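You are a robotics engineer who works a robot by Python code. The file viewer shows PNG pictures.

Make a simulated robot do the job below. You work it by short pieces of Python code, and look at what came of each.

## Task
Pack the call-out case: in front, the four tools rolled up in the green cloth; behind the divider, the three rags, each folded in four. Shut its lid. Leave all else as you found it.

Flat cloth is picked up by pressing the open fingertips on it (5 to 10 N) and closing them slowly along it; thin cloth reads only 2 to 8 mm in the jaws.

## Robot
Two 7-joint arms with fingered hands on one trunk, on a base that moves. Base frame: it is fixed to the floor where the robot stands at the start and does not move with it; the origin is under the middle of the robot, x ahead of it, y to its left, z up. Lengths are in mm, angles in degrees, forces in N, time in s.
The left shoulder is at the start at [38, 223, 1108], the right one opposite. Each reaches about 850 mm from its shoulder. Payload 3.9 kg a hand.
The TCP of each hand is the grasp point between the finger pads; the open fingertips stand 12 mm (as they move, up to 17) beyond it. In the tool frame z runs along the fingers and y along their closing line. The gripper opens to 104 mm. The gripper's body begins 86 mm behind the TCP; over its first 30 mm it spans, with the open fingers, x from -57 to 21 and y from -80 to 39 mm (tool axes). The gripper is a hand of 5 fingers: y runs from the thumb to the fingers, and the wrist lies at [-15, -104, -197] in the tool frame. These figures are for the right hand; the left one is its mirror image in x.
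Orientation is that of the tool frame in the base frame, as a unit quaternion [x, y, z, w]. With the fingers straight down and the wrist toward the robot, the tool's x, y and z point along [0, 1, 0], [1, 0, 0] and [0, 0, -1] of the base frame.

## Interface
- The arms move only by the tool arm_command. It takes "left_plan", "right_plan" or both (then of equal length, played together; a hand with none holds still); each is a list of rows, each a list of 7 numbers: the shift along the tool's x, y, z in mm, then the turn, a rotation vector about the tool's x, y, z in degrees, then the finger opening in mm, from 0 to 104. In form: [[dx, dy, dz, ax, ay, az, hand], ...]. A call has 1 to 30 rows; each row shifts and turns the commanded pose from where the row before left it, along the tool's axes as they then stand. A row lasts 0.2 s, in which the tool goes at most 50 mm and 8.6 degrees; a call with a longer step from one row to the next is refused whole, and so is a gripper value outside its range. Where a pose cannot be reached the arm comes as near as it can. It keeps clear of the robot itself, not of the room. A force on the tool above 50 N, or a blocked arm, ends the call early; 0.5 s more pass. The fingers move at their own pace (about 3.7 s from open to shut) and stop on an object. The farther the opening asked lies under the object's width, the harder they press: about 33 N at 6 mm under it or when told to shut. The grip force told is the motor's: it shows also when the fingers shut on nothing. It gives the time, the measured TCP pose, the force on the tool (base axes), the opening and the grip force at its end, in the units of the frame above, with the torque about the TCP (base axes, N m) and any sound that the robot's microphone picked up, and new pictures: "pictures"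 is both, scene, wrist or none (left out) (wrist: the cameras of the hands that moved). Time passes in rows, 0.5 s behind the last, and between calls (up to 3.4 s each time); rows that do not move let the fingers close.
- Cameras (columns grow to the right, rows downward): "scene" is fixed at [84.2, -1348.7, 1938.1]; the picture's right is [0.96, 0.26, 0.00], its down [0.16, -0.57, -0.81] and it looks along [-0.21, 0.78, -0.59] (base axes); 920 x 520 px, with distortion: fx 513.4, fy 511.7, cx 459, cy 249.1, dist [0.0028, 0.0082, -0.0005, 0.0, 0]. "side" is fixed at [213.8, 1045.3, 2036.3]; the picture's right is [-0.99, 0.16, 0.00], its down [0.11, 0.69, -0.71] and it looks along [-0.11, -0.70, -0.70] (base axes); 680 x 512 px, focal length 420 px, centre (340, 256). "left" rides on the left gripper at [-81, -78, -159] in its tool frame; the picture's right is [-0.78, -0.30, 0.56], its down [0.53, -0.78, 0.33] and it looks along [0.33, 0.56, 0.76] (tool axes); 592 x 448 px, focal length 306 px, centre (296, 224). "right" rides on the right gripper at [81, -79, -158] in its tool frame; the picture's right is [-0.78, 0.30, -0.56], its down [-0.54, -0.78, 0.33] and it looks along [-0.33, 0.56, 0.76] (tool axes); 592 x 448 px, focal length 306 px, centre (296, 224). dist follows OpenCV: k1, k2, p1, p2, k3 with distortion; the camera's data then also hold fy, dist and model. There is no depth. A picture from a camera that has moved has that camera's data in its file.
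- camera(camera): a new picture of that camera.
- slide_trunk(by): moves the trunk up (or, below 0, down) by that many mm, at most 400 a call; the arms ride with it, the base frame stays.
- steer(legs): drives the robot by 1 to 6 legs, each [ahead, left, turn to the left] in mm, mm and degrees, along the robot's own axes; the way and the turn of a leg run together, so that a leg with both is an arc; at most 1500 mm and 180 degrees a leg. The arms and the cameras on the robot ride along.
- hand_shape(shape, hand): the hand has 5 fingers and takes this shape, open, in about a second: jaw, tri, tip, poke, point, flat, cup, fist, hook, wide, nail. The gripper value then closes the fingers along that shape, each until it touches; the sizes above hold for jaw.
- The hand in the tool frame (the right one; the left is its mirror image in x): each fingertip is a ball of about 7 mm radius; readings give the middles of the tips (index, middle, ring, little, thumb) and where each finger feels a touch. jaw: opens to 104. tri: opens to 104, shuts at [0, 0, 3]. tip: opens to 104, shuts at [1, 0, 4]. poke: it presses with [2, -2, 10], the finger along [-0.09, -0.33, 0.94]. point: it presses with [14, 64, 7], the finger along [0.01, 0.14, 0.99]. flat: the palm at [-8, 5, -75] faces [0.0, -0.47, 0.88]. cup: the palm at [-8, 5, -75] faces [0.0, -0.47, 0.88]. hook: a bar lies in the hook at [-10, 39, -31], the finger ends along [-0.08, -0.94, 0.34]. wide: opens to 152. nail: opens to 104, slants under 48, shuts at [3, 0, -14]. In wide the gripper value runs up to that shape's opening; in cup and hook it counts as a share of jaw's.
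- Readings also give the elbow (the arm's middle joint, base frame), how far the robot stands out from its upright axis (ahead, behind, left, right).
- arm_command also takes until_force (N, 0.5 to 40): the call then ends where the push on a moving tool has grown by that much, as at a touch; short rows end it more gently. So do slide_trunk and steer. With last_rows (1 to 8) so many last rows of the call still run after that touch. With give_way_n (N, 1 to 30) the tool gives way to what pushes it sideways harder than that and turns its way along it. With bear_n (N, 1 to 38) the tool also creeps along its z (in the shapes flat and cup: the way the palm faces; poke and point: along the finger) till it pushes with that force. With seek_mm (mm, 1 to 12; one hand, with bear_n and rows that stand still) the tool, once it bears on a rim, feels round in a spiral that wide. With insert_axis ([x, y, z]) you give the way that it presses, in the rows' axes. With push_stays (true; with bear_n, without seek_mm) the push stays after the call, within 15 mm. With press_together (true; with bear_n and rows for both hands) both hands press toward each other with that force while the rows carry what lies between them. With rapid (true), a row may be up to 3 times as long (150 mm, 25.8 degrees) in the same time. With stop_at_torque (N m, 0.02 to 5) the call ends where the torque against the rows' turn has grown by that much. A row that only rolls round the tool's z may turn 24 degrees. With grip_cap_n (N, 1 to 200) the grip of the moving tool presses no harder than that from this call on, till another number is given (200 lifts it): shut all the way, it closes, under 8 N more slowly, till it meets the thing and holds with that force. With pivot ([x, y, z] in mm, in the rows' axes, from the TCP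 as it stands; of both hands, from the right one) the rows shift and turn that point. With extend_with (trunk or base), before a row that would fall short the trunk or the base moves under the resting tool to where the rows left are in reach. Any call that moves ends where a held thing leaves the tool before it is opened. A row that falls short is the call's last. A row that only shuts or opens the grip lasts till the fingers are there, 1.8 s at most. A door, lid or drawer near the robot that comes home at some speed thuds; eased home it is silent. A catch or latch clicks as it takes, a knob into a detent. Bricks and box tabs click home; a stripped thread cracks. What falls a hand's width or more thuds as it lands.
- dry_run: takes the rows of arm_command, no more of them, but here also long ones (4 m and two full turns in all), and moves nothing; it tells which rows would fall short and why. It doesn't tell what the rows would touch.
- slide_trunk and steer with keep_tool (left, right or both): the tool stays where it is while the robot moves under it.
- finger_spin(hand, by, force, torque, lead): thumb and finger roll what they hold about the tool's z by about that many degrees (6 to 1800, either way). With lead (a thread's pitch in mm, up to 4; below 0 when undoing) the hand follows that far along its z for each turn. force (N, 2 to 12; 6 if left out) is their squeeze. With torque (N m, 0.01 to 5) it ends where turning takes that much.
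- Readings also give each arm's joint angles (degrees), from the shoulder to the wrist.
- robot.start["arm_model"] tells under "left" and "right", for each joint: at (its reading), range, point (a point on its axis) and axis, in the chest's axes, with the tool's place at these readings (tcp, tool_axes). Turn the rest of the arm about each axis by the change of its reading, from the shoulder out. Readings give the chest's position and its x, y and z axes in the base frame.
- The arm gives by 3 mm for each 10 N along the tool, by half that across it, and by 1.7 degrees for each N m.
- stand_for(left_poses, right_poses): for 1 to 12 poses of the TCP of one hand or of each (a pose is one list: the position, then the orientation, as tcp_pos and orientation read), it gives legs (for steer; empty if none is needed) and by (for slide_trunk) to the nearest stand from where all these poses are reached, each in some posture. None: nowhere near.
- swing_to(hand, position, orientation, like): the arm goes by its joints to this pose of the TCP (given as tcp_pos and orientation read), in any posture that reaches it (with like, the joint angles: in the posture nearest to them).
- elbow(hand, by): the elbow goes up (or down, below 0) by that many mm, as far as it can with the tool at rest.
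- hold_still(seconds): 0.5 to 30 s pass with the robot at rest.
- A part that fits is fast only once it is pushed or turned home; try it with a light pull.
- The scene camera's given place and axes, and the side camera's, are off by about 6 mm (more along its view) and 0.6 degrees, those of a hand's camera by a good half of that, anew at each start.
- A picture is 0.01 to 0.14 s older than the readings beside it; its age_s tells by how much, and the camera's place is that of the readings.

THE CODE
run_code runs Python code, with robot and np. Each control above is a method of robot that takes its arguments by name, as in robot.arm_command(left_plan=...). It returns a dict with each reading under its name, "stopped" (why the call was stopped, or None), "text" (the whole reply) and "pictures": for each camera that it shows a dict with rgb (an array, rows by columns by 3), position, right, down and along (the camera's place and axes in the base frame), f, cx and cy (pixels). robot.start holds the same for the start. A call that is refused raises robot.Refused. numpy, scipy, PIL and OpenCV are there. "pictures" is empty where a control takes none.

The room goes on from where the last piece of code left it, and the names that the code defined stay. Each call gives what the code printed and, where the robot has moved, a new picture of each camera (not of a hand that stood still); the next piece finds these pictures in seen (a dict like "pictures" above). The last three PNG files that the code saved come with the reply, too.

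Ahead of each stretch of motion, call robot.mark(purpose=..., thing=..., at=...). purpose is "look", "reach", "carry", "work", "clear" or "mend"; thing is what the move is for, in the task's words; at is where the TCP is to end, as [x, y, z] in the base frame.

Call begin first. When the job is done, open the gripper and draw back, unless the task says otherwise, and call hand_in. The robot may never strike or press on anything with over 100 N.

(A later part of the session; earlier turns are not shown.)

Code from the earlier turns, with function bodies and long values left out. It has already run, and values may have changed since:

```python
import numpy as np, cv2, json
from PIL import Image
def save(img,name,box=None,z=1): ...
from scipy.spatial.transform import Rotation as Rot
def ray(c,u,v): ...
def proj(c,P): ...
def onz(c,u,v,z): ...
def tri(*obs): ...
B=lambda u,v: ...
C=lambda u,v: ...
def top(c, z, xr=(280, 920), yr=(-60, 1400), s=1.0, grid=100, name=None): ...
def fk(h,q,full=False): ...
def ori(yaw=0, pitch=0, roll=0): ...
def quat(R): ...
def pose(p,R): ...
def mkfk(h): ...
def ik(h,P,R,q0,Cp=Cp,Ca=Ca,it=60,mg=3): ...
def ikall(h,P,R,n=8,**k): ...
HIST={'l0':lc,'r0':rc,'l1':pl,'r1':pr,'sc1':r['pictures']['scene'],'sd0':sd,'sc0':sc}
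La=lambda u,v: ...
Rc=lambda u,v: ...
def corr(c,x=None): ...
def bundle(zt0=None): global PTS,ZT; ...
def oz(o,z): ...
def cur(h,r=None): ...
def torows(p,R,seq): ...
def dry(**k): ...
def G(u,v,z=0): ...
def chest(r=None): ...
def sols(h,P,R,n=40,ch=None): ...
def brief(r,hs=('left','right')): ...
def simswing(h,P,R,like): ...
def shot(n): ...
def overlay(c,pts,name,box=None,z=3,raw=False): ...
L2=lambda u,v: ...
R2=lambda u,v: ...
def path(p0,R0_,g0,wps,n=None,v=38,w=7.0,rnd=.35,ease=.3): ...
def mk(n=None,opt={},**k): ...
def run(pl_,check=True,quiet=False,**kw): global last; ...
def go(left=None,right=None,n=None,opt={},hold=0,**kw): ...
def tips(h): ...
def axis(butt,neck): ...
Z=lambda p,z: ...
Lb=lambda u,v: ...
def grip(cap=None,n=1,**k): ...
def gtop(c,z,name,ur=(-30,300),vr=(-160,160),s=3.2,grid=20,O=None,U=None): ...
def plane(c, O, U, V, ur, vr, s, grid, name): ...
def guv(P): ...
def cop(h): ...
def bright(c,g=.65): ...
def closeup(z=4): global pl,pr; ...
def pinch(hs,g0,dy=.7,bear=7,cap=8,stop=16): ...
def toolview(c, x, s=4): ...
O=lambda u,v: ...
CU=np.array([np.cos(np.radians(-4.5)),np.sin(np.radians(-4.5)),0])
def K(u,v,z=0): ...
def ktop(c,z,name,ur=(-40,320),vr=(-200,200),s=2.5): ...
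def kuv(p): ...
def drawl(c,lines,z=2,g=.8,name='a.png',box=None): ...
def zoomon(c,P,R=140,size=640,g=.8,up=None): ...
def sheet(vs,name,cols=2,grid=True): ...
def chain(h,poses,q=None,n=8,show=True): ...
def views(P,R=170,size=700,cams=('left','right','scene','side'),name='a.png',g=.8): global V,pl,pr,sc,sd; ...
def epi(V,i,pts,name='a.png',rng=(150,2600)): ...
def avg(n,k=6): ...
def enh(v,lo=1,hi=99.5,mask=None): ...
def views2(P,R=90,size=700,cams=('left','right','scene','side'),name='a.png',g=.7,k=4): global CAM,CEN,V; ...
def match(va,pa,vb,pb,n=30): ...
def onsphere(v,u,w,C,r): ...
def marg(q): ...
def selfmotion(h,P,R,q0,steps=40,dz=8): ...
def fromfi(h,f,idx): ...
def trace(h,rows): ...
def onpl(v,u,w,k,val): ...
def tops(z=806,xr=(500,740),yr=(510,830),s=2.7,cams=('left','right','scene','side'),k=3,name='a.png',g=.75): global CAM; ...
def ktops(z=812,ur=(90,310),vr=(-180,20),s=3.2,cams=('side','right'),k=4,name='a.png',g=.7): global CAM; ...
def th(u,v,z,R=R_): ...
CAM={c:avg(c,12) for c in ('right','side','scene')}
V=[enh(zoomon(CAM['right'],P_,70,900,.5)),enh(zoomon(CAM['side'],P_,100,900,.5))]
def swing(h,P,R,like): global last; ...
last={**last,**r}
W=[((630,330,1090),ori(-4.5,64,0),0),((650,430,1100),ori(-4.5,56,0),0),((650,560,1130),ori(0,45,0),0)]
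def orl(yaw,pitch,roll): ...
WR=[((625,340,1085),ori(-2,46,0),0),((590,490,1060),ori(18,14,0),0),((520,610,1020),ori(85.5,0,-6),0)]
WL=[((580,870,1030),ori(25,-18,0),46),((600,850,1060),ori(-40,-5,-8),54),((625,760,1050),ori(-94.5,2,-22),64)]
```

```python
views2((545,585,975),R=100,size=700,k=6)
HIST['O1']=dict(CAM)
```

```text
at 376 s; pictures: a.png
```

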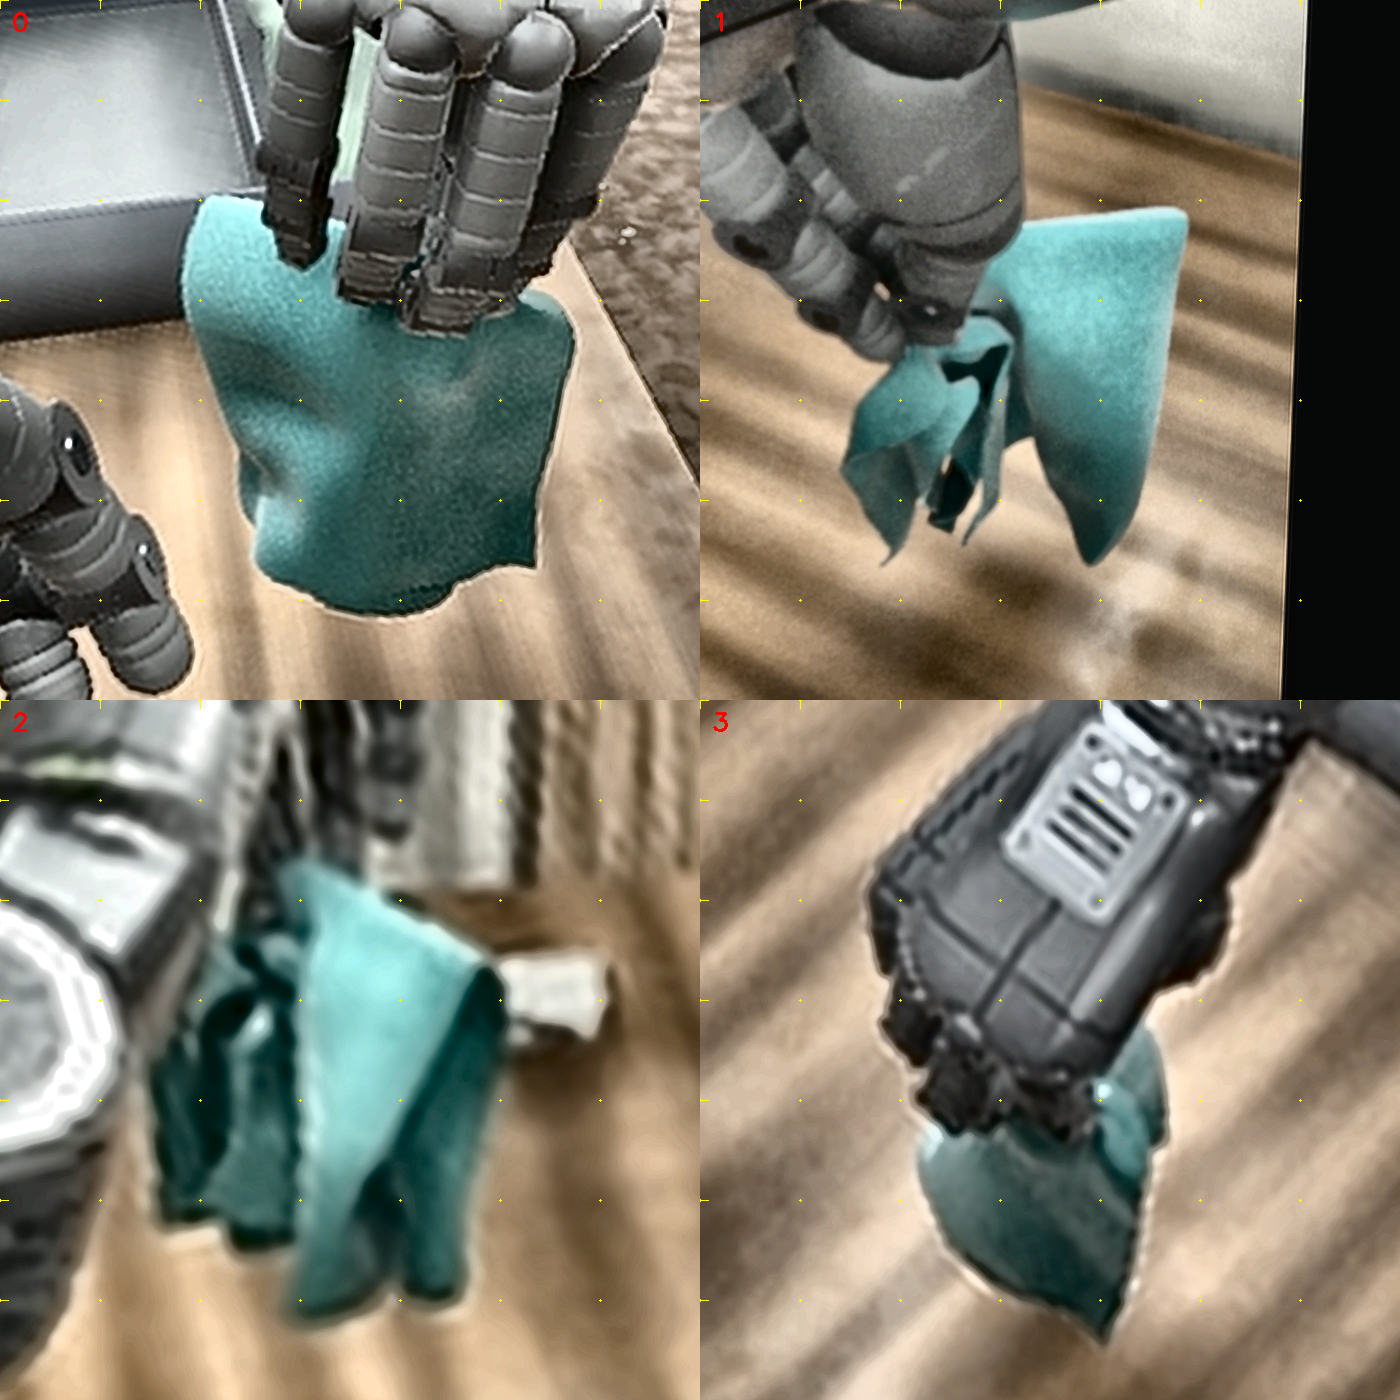

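```python
print('O',tri((V[0],208,198),(V[1],484,212)),tri((V[0],208,198),(V[1],484,212),(V[2],488,268)))
print('fold');match(V[1],[(450,211),(400,215),(350,221),(322,226)],V[0],[(208,198),(260,203),(300,215),(340,228),(400,240)])
print('fold by scene');match(V[1],[(450,211),(400,215),(350,221),(322,226)],V[2],[(488,268),(430,225),(370,190),(310,162)])
print('bottom right',tri((V[1],392,564),(V[2],305,622)))
print('A',tri((V[0],535,568),(V[1],183,564)))
print(np.round(tips('right')))
```

```text
O (array([ 575.8,  556.6, 1012.6]), [2.4, 2.4]) (array([ 576.8,  555.9, 1011.5]), [2.4, 2.8, 1.3])
fold
(450, 211) [ 566.  565. 1017.] [0.1, 0.1] [255. 202.]
(400, 215) [ 558.  576. 1020.] [0.1, 0.1] [293. 213.]
(350, 221) [ 550.  587. 1022.] [0.1, 0.1] [332. 225.]
(322, 226) [ 545.  592. 1023.] [0.0, 0.0] [357. 231.]
fold by scene
(450, 211) [ 555.  564. 1028.] [0.0, 0.0] [403. 209.]
(400, 215) [ 548.  574. 1030.] [0.0, 0.0] [370. 190.]
(350, 221) [ 542.  584. 1030.] [0.0, 0.0] [341. 176.]
(322, 226) [ 537.  589. 1032.] [0.0, 0.0] [320. 167.]
bottom right (array([521.7, 560.5, 900.6]), [4.5, 4.5])
A (array([494.6, 624. , 904.6]), [2.1, 2.1])
[[ 514.  612. 1014.]
 [ 533.  614. 1015.]
 [ 548.  607. 1023.]
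 [ 562.  608. 1035.]
 [ 523.  603. 1015.]]
at 376 s; pictures: none, as the robot has not moved
```

```python
RL=ori(-110,0,-36);print(np.round(RL,2))
PO=np.array([562,564,1000.])-3*RL[:,2]
WL=[((650,640,1060),ori(-102,1,-30),50),(PO-48*RL[:,2],RL,44)]
chain('left',[w[:2] for w in WL]+[(PO,RL)])
print(dry(left=WL+[(PO,RL,44)])['text'])
print(dry(left=WL+[(PO,RL,44),(PO,RL,0),((590,604,1017),ori(-94.5,8,-16),0)])['text'])
```

```text
[[ 0.8 -0.3 -0.6]
 [-0.3 -0.9  0.2]
 [-0.6  0.  -0.8]]
left [ 650.  640. 1060.] q [89.0, -11.0, -80.0, 5.0, 123.0, -108.0, -70.0] err 10.6 elbow [ 470.  788. 1238.] wrist [ 759.  698. 1230.]
left [ 590.  554. 1041.] q [85.0, -15.0, -79.0, 13.0, 123.0, -104.0, -59.0] err 55.7 elbow [ 461.  768. 1218.] wrist [ 726.  622. 1199.]
left [ 564.  563. 1002.] q [81.0, -18.0, -80.0, 7.0, 121.0, -105.0, -64.0] err 20.7 elbow [ 451.  752. 1197.] wrist [ 719.  618. 1153.]
left hand would fall short: row 1, 2 (row 1: the arm is stretched; short by 18.0 mm and 2.0 degrees; another posture of the arm reaches the last pose; with extend_with the robot looks for a place from which the rows are in reach)
left fingertips at the last pose, as now bent (base frame): [[543.0, 530.0, 1002.0], [556.0, 525.0, 992.0], [571.0, 519.0, 985.0], [588.0, 510.0, 986.0], [575.0, 600.0, 999.0]]
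left hand would fall short: row 1, 2 (row 1: the arm is stretched; short by 18.0 mm and 2.0 degrees; another posture of the arm reaches the last pose; with extend_with the robot looks for a place from which the rows are in reach)
left fingertips at the last pose, as now bent (base frame): [[580.0, 567.0, 1020.0], [596.0, 565.0, 1015.0], [613.0, 562.0, 1014.0], [631.0, 560.0, 1022.0], [591.0, 642.0, 1008.0]]
at 376 s; pictures: scene, side
```

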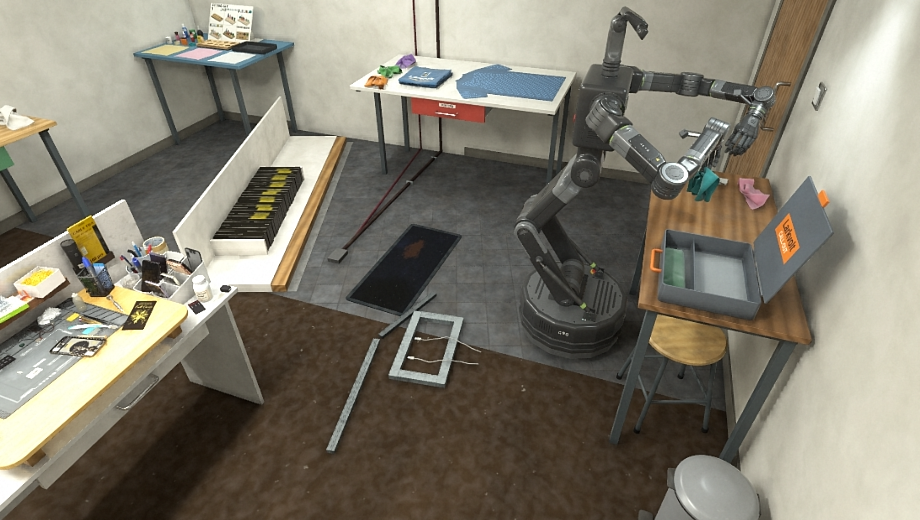

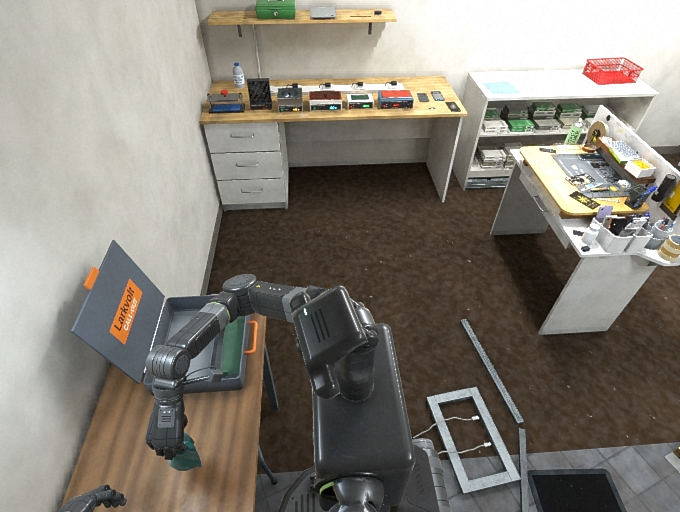

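```python
sh=np.array([-45,130,0.]);PO2=PO+sh
PR,RR=cur('right');PR2=PR+sh
WL=[(PO2-52*RL[:,2],RL,44)];WR=[(PR2,RR,0)]
chain('left',[w[:2] for w in WL]+[(PO2,RL)]);chain('right',[w[:2] for w in WR])
print(dry(left=WL+[(PO2,RL,44),(PO2,RL,0),(np.array((590,604,1017))+sh,ori(-94.5,8,-16),0)],right=WR*4)['text'])
```

```text
left [ 547.  683. 1044.] q [81.0, 16.0, -81.0, 59.0, 128.0, -99.0, -46.0] err 0.3 elbow [ 481.  944. 1195.] wrist [ 703.  737. 1195.]
left [ 519.  693. 1002.] q [76.0, 21.0, -82.0, 68.0, 126.0, -93.0, -46.0] err 0.1 elbow [ 471.  972. 1170.] wrist [ 675.  748. 1153.]
right [ 476.  740. 1019.] q [66.0, 16.0, -69.0, 112.0, 68.0, -73.0, -4.0] err 0.0 elbow [ 410.  355. 1117.] wrist [ 461.  637. 1217.]
every row is in reach
left fingertips at the last pose, as now bent (base frame): [[534.0, 697.0, 1020.0], [551.0, 695.0, 1015.0], [568.0, 692.0, 1015.0], [586.0, 690.0, 1022.0], [546.0, 772.0, 1009.0]]
right fingertips at the last pose, as now bent (base frame): [[468.0, 742.0, 1015.0], [488.0, 744.0, 1015.0], [502.0, 738.0, 1022.0], [516.0, 738.0, 1036.0], [477.0, 734.0, 1016.0]]
at 376 s; pictures: scene, side
```

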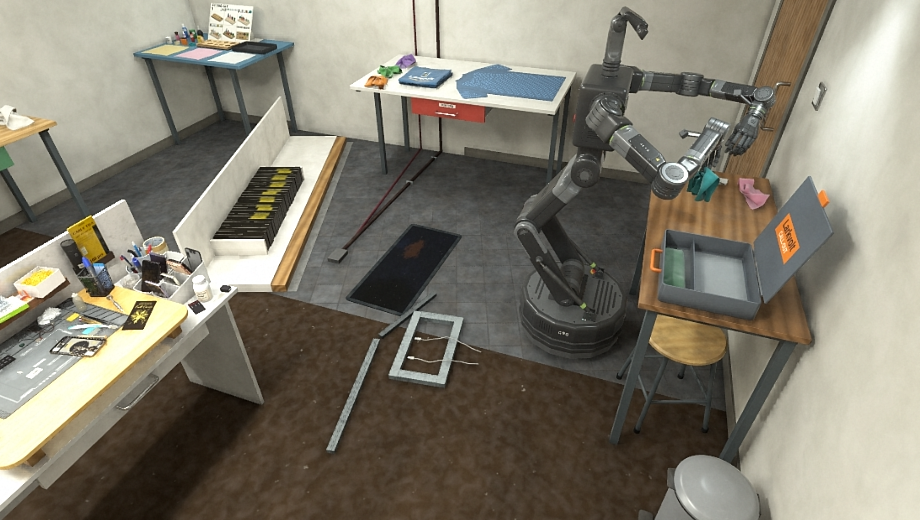

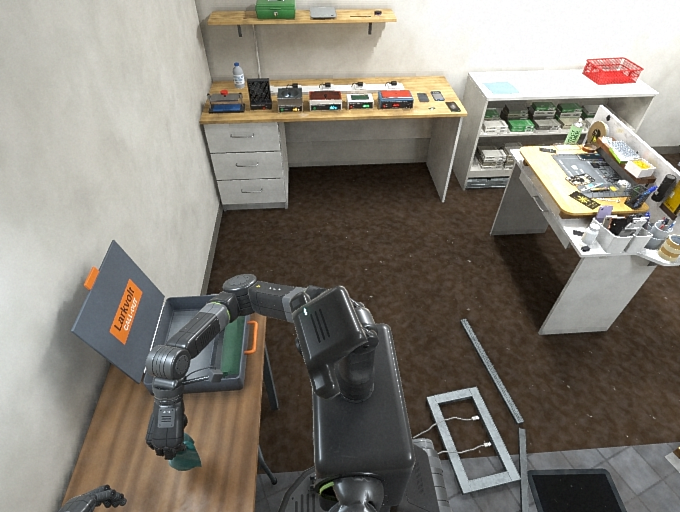

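```python
for sp,rl in [(90,0),(80,0),(70,0),(50,0),(66,-10),(66,-16)]:
    t=dry(left=[((640,740,1030),ori(-94.5,0,-20),10),(PR2+CU*sp,ori(-94.5,0,rl),0)],right=[(PR2,ori(85.5,0,0),0)]*2)['text']
    print(sp,rl,t.split('\n')[0][:170])
robot.mark(purpose='mend',thing='centre corner of the teal rag',at=PO2.tolist())
r=go(left=[((620,715,1062),ori(-103,1,-30),52),WL[0]],right=WR,opt=dict(v=18,w=3),hold=3)
```

```text
90 0 every row is in reach
80 0 every row is in reach
70 0 every row is in reach
50 0 every row is in reach
66 -10 every row is in reach
66 -16 every row is in reach
t 379.1 stopped None
left [ 547.   682.6 1043.5] z [-0.55, 0.2, -0.81] y [-0.34, -0.94, -0.0] F [-0.1, -0.1, 0.1] w 45.2 gf 0.1 q [81.0, 16.0, -80.0, 59.0, 128.0, -99.0, -46.0]
right [ 475.3  740.3 1018.8] z [0.11, -0.01, -0.99] y [0.08, 1.0, -0.0] F [-0.2, 0.1, -0.2] w 0.0 gf 10.5 q [66.0, 17.0, -70.0, 112.0, 68.0, -73.0, -4.0]
   right joints allow a turn about the tool's z of [80.0, -180.0]
   left joints allow a turn about the tool's z of [30.0, -190.0]
   left_mean force [-0.19, -0.23, -0.03]
   right_mean force [-0.08, 0.2, -0.33]
at 379 s; pictures: scene, right, left, side
```

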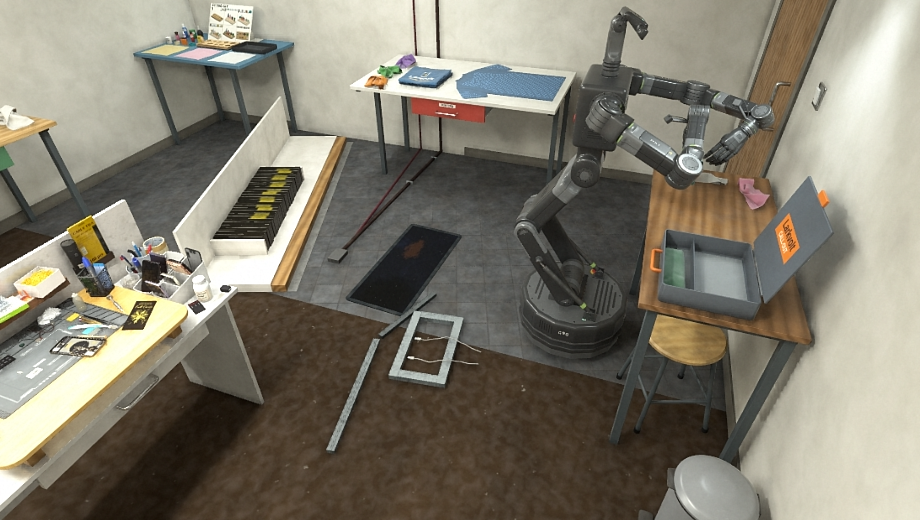

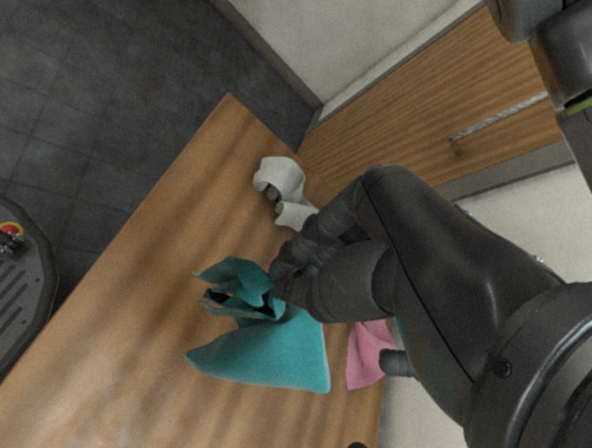

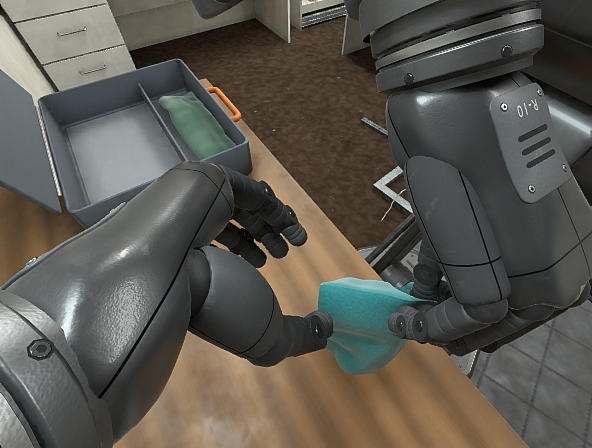

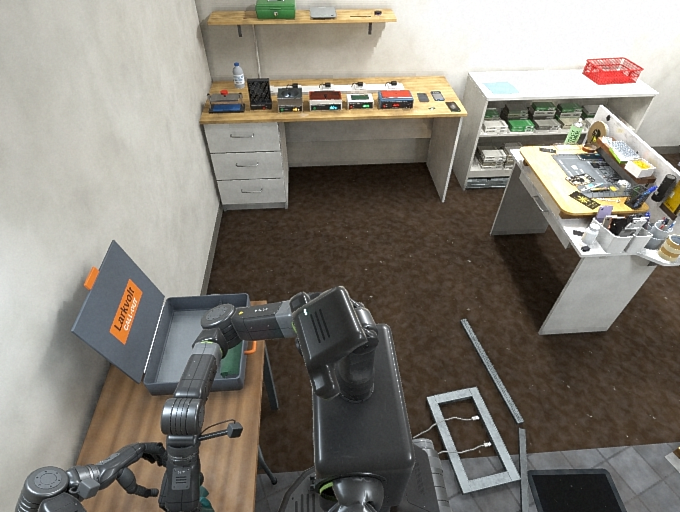

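```python
views2(PO2+[0,0,5],R=80,size=700,k=6)
print(np.round(tips('left')))
```

```text
[[ 530.  658. 1043.]
 [ 544.  654. 1033.]
 [ 558.  646. 1027.]
 [ 575.  639. 1027.]
 [ 557.  711. 1041.]]
at 379 s; pictures: a.png
```

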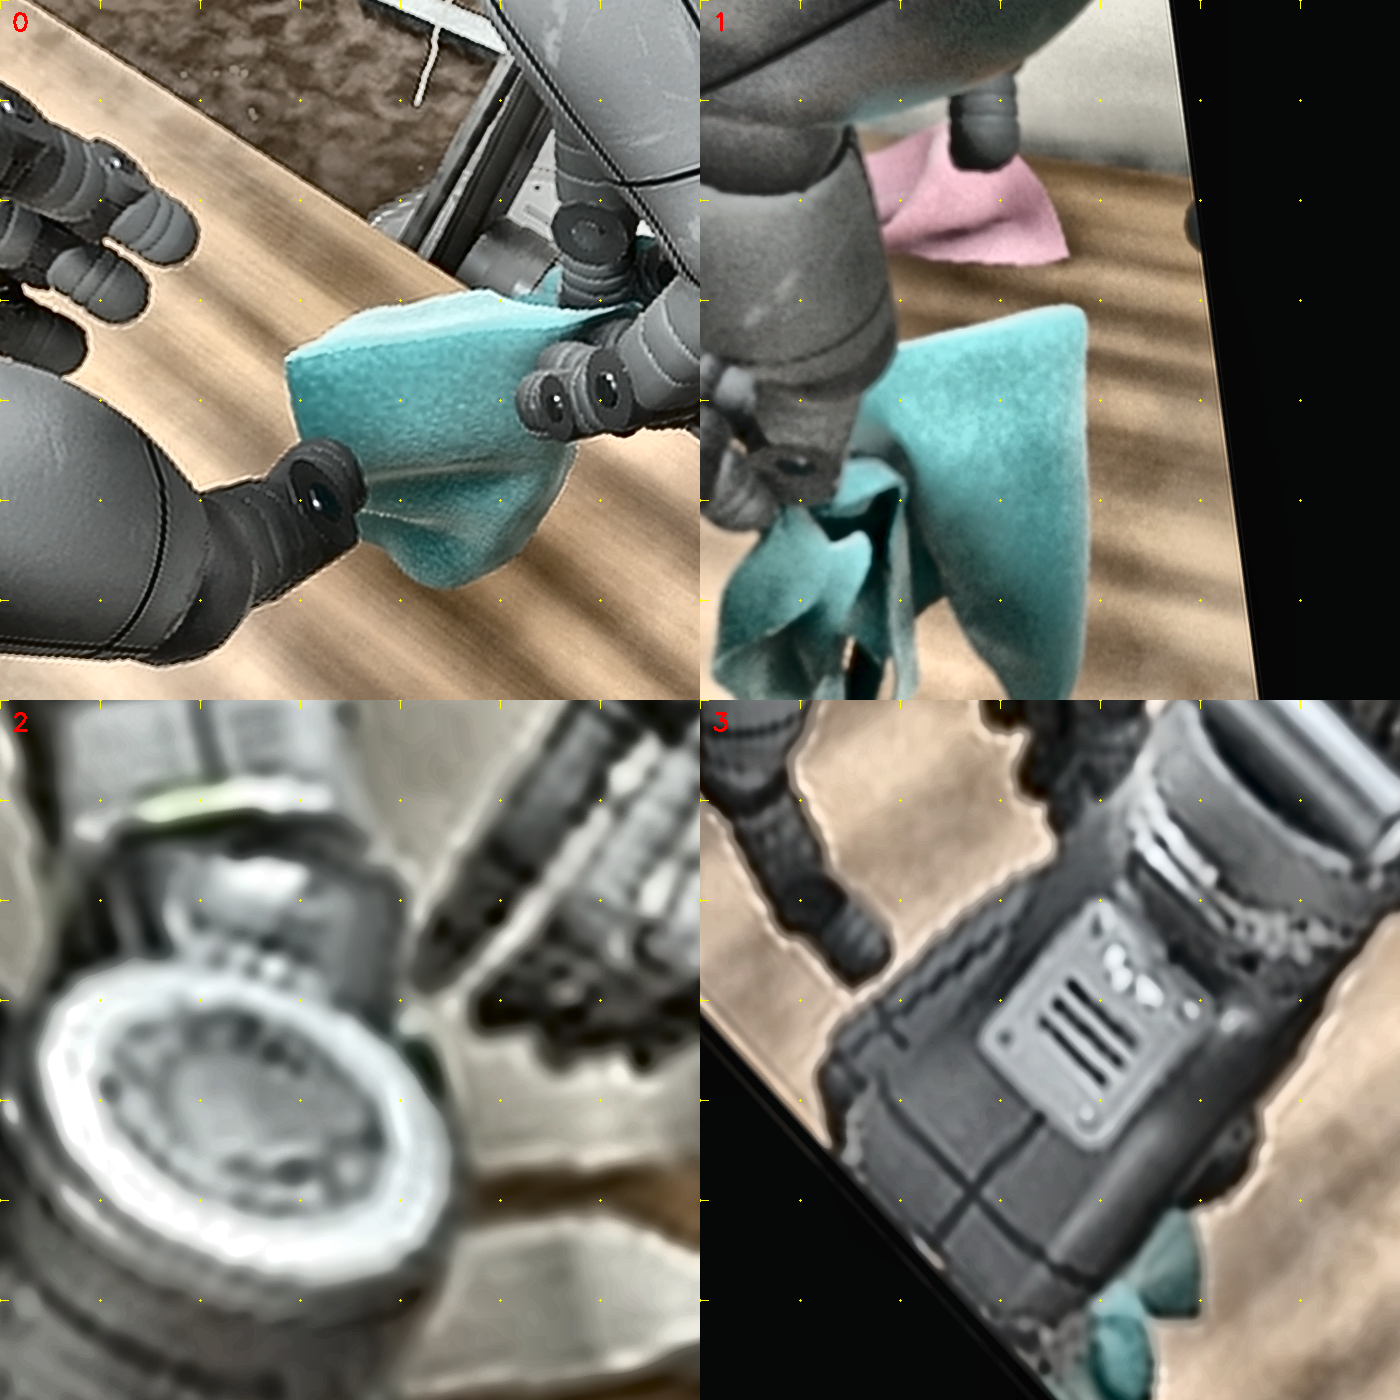

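```python
O_,e=tri((V[0],288,358),(V[1],381,311));print(O_,e)
Fp=match(V[1],[(340,309),(300,318),(250,331),(200,343)],V[0],[(288,358),(360,340),(450,328),(560,320),(630,308)])
p,R=cur('left')
print('in left tool frame',np.round((np.vstack([O_,Fp])-p)@R))
# rough hand model: spheres in the tool frame of the right hand (left mirrored in x)
def handpts(h,g):
    S=[]
    def cap(a,b,r0,r1,n=6):
        for s in np.linspace(0,1,n):S.append(list(np.array(a,float)*(1-s)+np.array(b,float)*s)+[r0+(r1-r0)*s])
    t=7+g/2
    for x,xk,zt in ((6,12,4),(-11,-8,4),(-28,-28,0),(-43,-46,-13)):
        mid=(x+(xk-x)*.4,max(t+10,27+g*.3),-32);cap((x,t,zt),mid,8,10);cap(mid,(xk,27,-88),10,11)
    cap((0,-t-1,3),(0,-28-g*.2,-35),9,12);cap((0,-28-g*.2,-35),(3,-28-g*.12,-65),13,18)
    for x in (8,-8,-26,-42):
        cap((x,20,-92),(x*.8-3,-60,-135),16,18)
    cap((-15,-65,-140),(-15,-104,-197),36,42)
    cap((20,-95,-175),(81,-79,-158),9,9);S.append([81,-79,-158,22])
    S=np.array(S)
    if h=='left':S[:,0]*=-1
    return S
def gap(PL,RL_,gl,PR,RR_,gr):
    a=handpts('left',gl);b=handpts('right',gr)
    A=np.array(PL)+a[:,:3]@RL_.T;B=np.array(PR)+b[:,:3]@RR_.T
    D=np.linalg.norm(A[:,None]-B[None],axis=2)-a[:,3][:,None]-b[:,3][None];i,j=np.unravel_index(D.argmin(),D.shape)
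    return round(D.min(),1),np.round(a[i,:3]).tolist(),np.round(b[j,:3]).tolist()
PRc,RRc=cur('right')
print('now',gap(p,R,44,PRc,RRc,0));print('grasp',gap(PO2,RL,44,PRc,RRc,0))
for sp in (62,68,86):
  for rr,rl,pt in [(0,0,0),(0,0,12),(-6,-10,0),(-6,-10,10),(-8,-16,10)]:
    print(sp,rr,rl,pt,gap(PRc+CU*sp,ori(-94.5,pt,rl),0,PRc,ori(85.5,pt,rr),0))
```

```text
[ 529.1  685.9 1011.6] [1.9, 1.9]
(340, 309) [ 521.  696. 1018.] [0.0, 0.0] [355. 341.]
(300, 318) [ 515.  704. 1020.] [0.0, 0.0] [400. 335.]
(250, 331) [ 508.  713. 1022.] [0.1, 0.1] [454. 328.]
(200, 343) [ 501.  722. 1023.] [0.0, 0.0] [507. 324.]
in left tool frame [[  4.   3.  36.]
 [ -9.  -3.  38.]
 [-17.  -9.  41.]
 [-26. -15.  45.]
 [-34. -21.  50.]]
now (np.float64(33.7), [-0.0, -30.0, 3.0], [-43.0, 7.0, -13.0])
grasp (np.float64(18.7), [-0.0, -34.0, -20.0], [-43.0, 7.0, -13.0])
62 0 0 0 (np.float64(-16.7), [-7.0, 4.0, -101.0], [-41.0, 4.0, -101.0])
62 0 0 12 (np.float64(-20.0), [-8.0, 20.0, -92.0], [-42.0, 20.0, -92.0])
62 -6 -10 0 (np.float64(3.5), [-3.0, -28.0, -65.0], [-45.0, 27.0, -54.0])
62 -6 -10 10 (np.float64(6.4), [-7.0, 15.0, -10.0], [-43.0, 7.0, -13.0])
62 -8 -16 10 (np.float64(7.7), [-7.0, 15.0, -10.0], [-43.0, 7.0, -13.0])
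68 0 0 0 (np.float64(-11.3), [-7.0, 4.0, -101.0], [-41.0, 4.0, -101.0])
68 0 0 12 (np.float64(-14.0), [-8.0, 20.0, -92.0], [-42.0, 20.0, -92.0])
68 -6 -10 0 (np.float64(9.4), [-3.0, -28.0, -65.0], [-45.0, 27.0, -54.0])
68 -6 -10 10 (np.float64(10.8), [-7.0, 15.0, -10.0], [-43.0, 7.0, -13.0])
68 -8 -16 10 (np.float64(12.2), [-7.0, 15.0, -10.0], [-43.0, 7.0, -13.0])
86 0 0 0 (np.float64(6.0), [-7.0, 4.0, -101.0], [-41.0, 4.0, -101.0])
86 0 0 12 (np.float64(4.0), [-8.0, 20.0, -92.0], [-42.0, 20.0, -92.0])
86 -6 -10 0 (np.float64(27.3), [-3.0, -28.0, -65.0], [-45.0, 27.0, -54.0])
86 -6 -10 10 (np.float64(26.3), [-7.0, 15.0, -10.0], [-43.0, 7.0, -13.0])
86 -8 -16 10 (np.float64(27.7), [-6.0, 11.0, -3.0], [-43.0, 7.0, -13.0])
at 379 s; pictures: none, as the robot has not moved
```

```python
p,R=cur('left');Pg=p+R@np.array([-7,-2,51.])
print(Pg,gap(Pg,R,44,PRc,RRc,0))
r=go(left=[(Pg,R,40)],n=5,quiet=True)
r=grip(cap=10,n=2,left=0)
views2(Pg+[-15,10,-15],R=85,size=640,k=4,cams=('left','right'))
```

```text
[ 514.3  696.8 1006.3] (np.float64(12.1), [-0.0, -34.0, -20.0], [-43.0, 7.0, -13.0])
t 383.1 stopped None
left [ 514.1  696.6 1006.7] z [-0.55, 0.2, -0.81] y [-0.34, -0.94, -0.0] F [-0.5, 0.0, 0.1] w 0.0 gf 10.1 q [77.0, 22.0, -82.0, 71.0, 126.0, -93.0, -44.0]
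   left joints allow a turn about the tool's z of [40.0, -100.0]
   left_mean force [-0.44, -0.35, 0.04]
   right_mean force [-0.14, 0.02, -0.27]
at 383 s; pictures: scene, left, side, a.png
```

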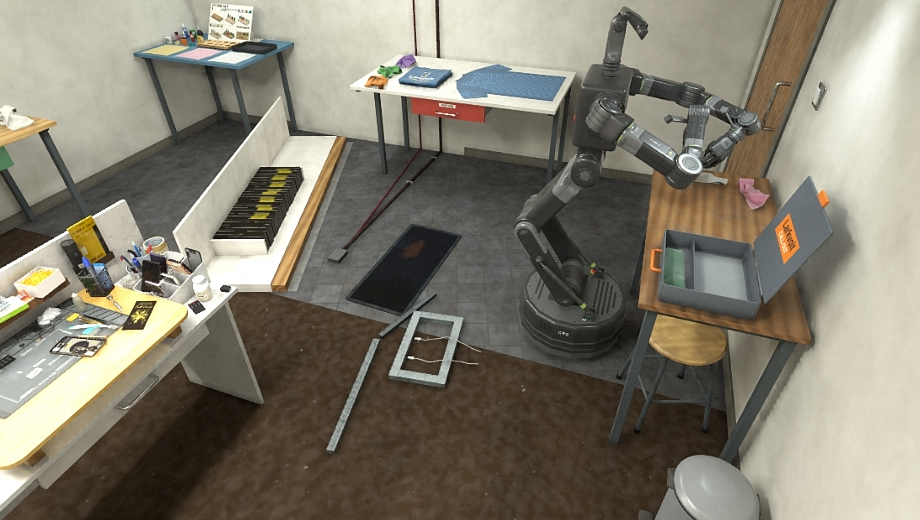

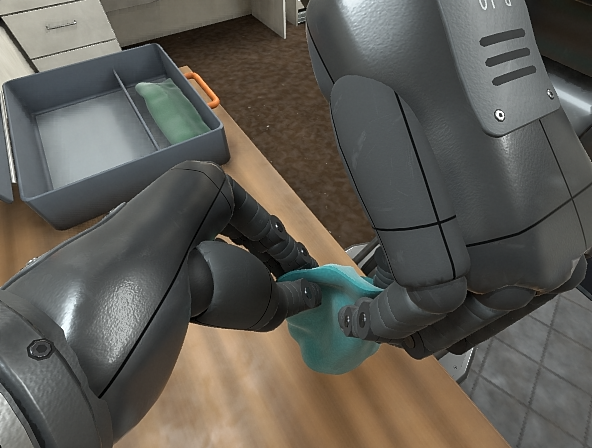

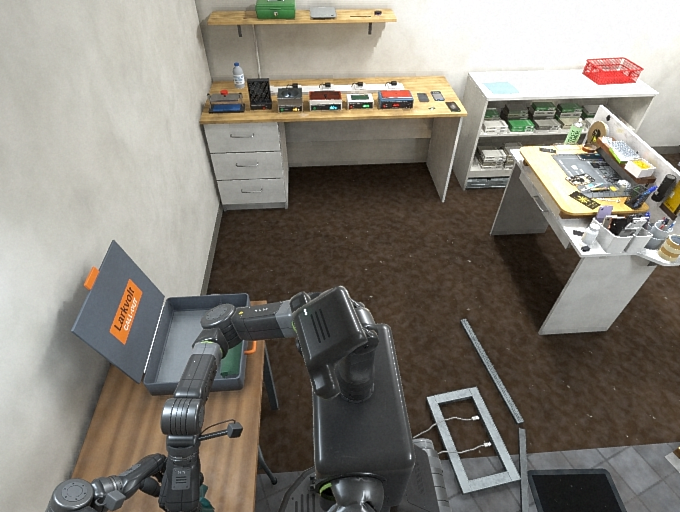

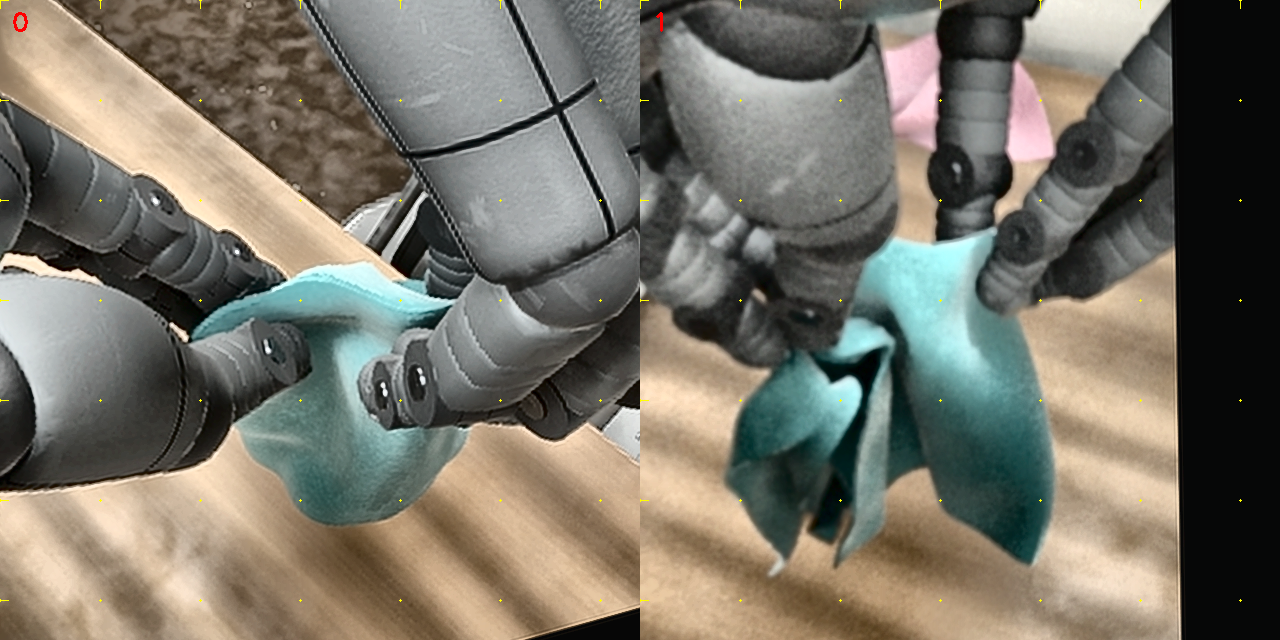

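```python
PL2=PRc+CU*63+[0,0,-8];RL2=ori(-94.5,4,-16)
mid=PRc+Rot.from_euler('z',-22,degrees=True).apply(CU*61)+[0,0,-10]
print(gap(mid,ori(-102,2,-26),0,PRc,RRc,0),gap(PL2,RL2,0,PRc,RRc,0))
robot.mark(purpose='mend',thing='teal rag, stretched along its fold',at=PL2.tolist())
r=go(left=[(mid,ori(-102,2,-26),0),(PL2,RL2,0)],opt=dict(v=12,w=4),hold=2)
views2(PRc+[20,0,-55],R=100,size=640,k=4)
```

```text
(np.float64(11.5), [-0.0, -20.0, -20.0], [-43.0, 7.0, -13.0]) (np.float64(9.5), [-1.0, -28.0, -47.0], [-44.0, 27.0, -32.0])
t 385.2 stopped None
left [ 537.4  736.  1011.6] z [-0.29, -0.04, -0.96] y [-0.08, -0.99, 0.07] F [-2.9, -2.2, 0.3] w 0.0 gf 9.8 q [74.0, 42.0, -77.0, 93.0, 117.0, -71.0, -40.0]
   left joints allow a turn about the tool's z of [130.0, -110.0]
   left_mean force [-2.86, -2.09, 0.36]
   right_mean force [2.4, 1.68, -0.77]
at 385 s; pictures: scene, left, side, a.png
```

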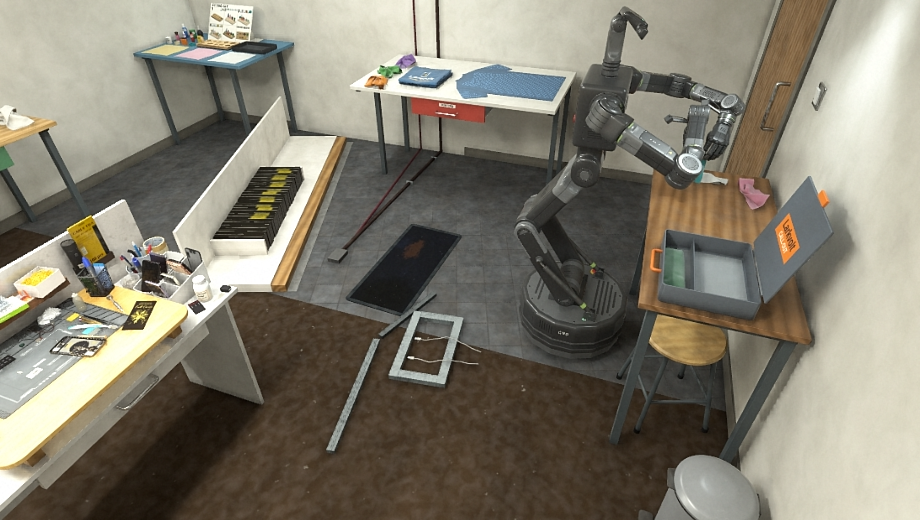

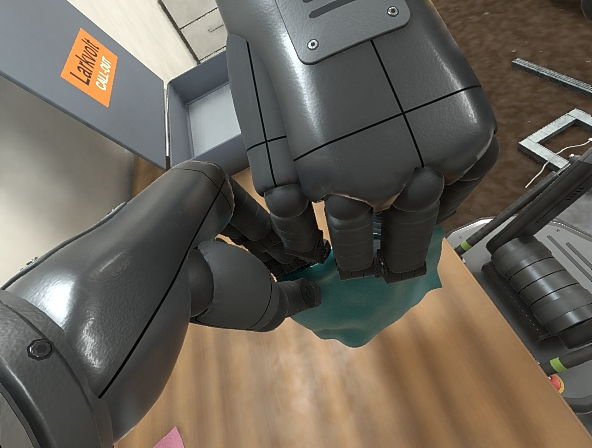

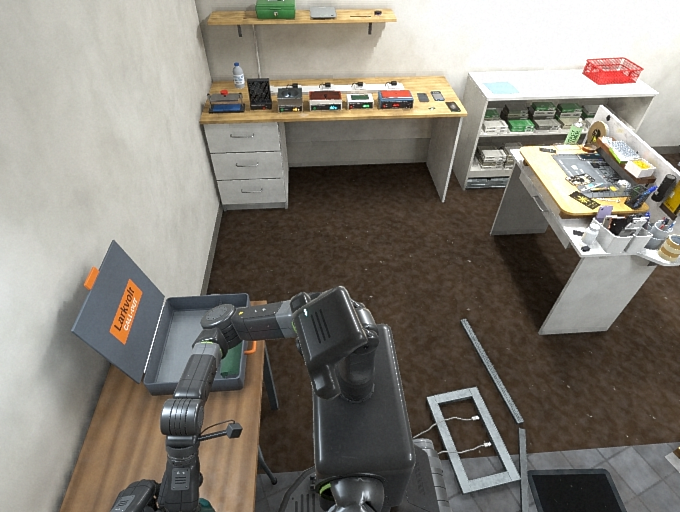

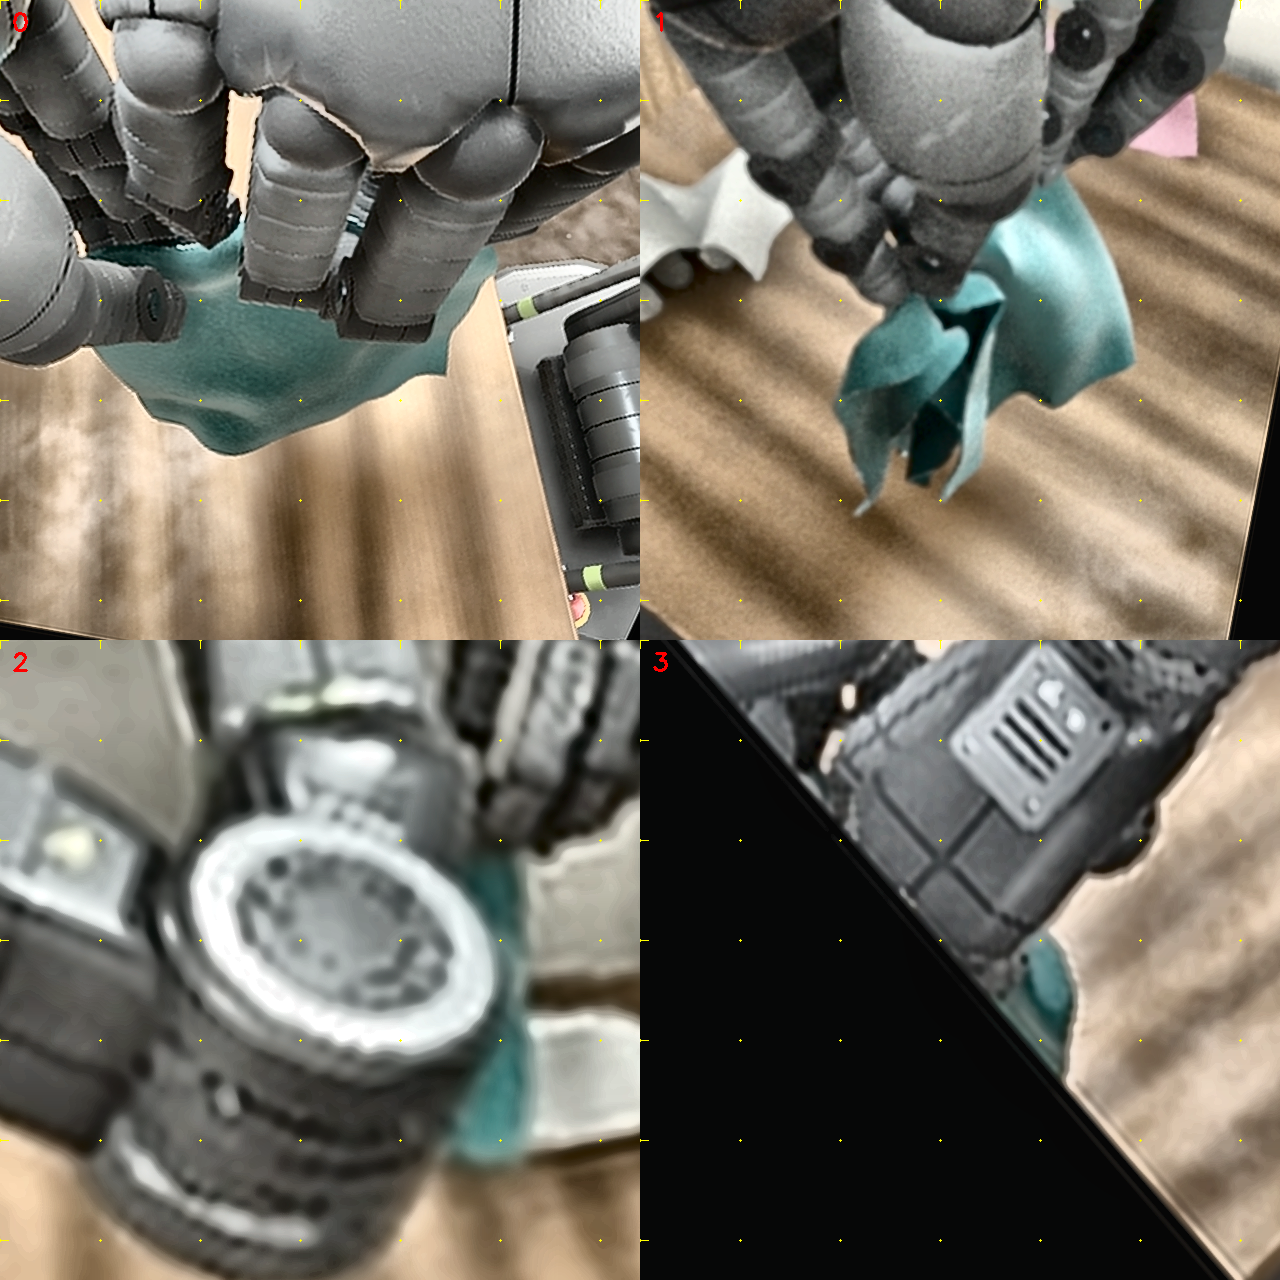

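```python
c=avg('scene',4);c2=corr(c)
im=np.array(Image.fromarray(bright(c,.6)['rgb'][250:500,500:800]).resize((1200,1000),Image.LANCZOS));Image.fromarray(im).save('a.png')
for nm,uv in dict(leg1=(614,440),leg2=(725,464),st1=(620,376),st2=(706,430),st3=(641,416),st4=(681,376),baseR=(627,318),baseF=(575,358)).items():print(nm,np.round(onz(c2,*uv,0)))
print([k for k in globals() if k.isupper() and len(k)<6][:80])
```

```text
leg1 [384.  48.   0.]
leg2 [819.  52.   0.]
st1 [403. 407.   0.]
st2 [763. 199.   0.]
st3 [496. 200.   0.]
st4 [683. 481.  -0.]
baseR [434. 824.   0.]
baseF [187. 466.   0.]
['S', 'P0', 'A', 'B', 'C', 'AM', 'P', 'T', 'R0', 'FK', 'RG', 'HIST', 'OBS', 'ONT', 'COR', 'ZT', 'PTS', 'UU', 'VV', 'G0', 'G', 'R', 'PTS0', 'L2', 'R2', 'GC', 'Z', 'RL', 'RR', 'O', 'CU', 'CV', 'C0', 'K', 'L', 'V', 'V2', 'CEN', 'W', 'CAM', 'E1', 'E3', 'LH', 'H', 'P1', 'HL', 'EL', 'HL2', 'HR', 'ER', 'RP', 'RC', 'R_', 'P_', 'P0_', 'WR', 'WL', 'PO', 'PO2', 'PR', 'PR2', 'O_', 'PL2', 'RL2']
at 385 s; pictures: a.png
```

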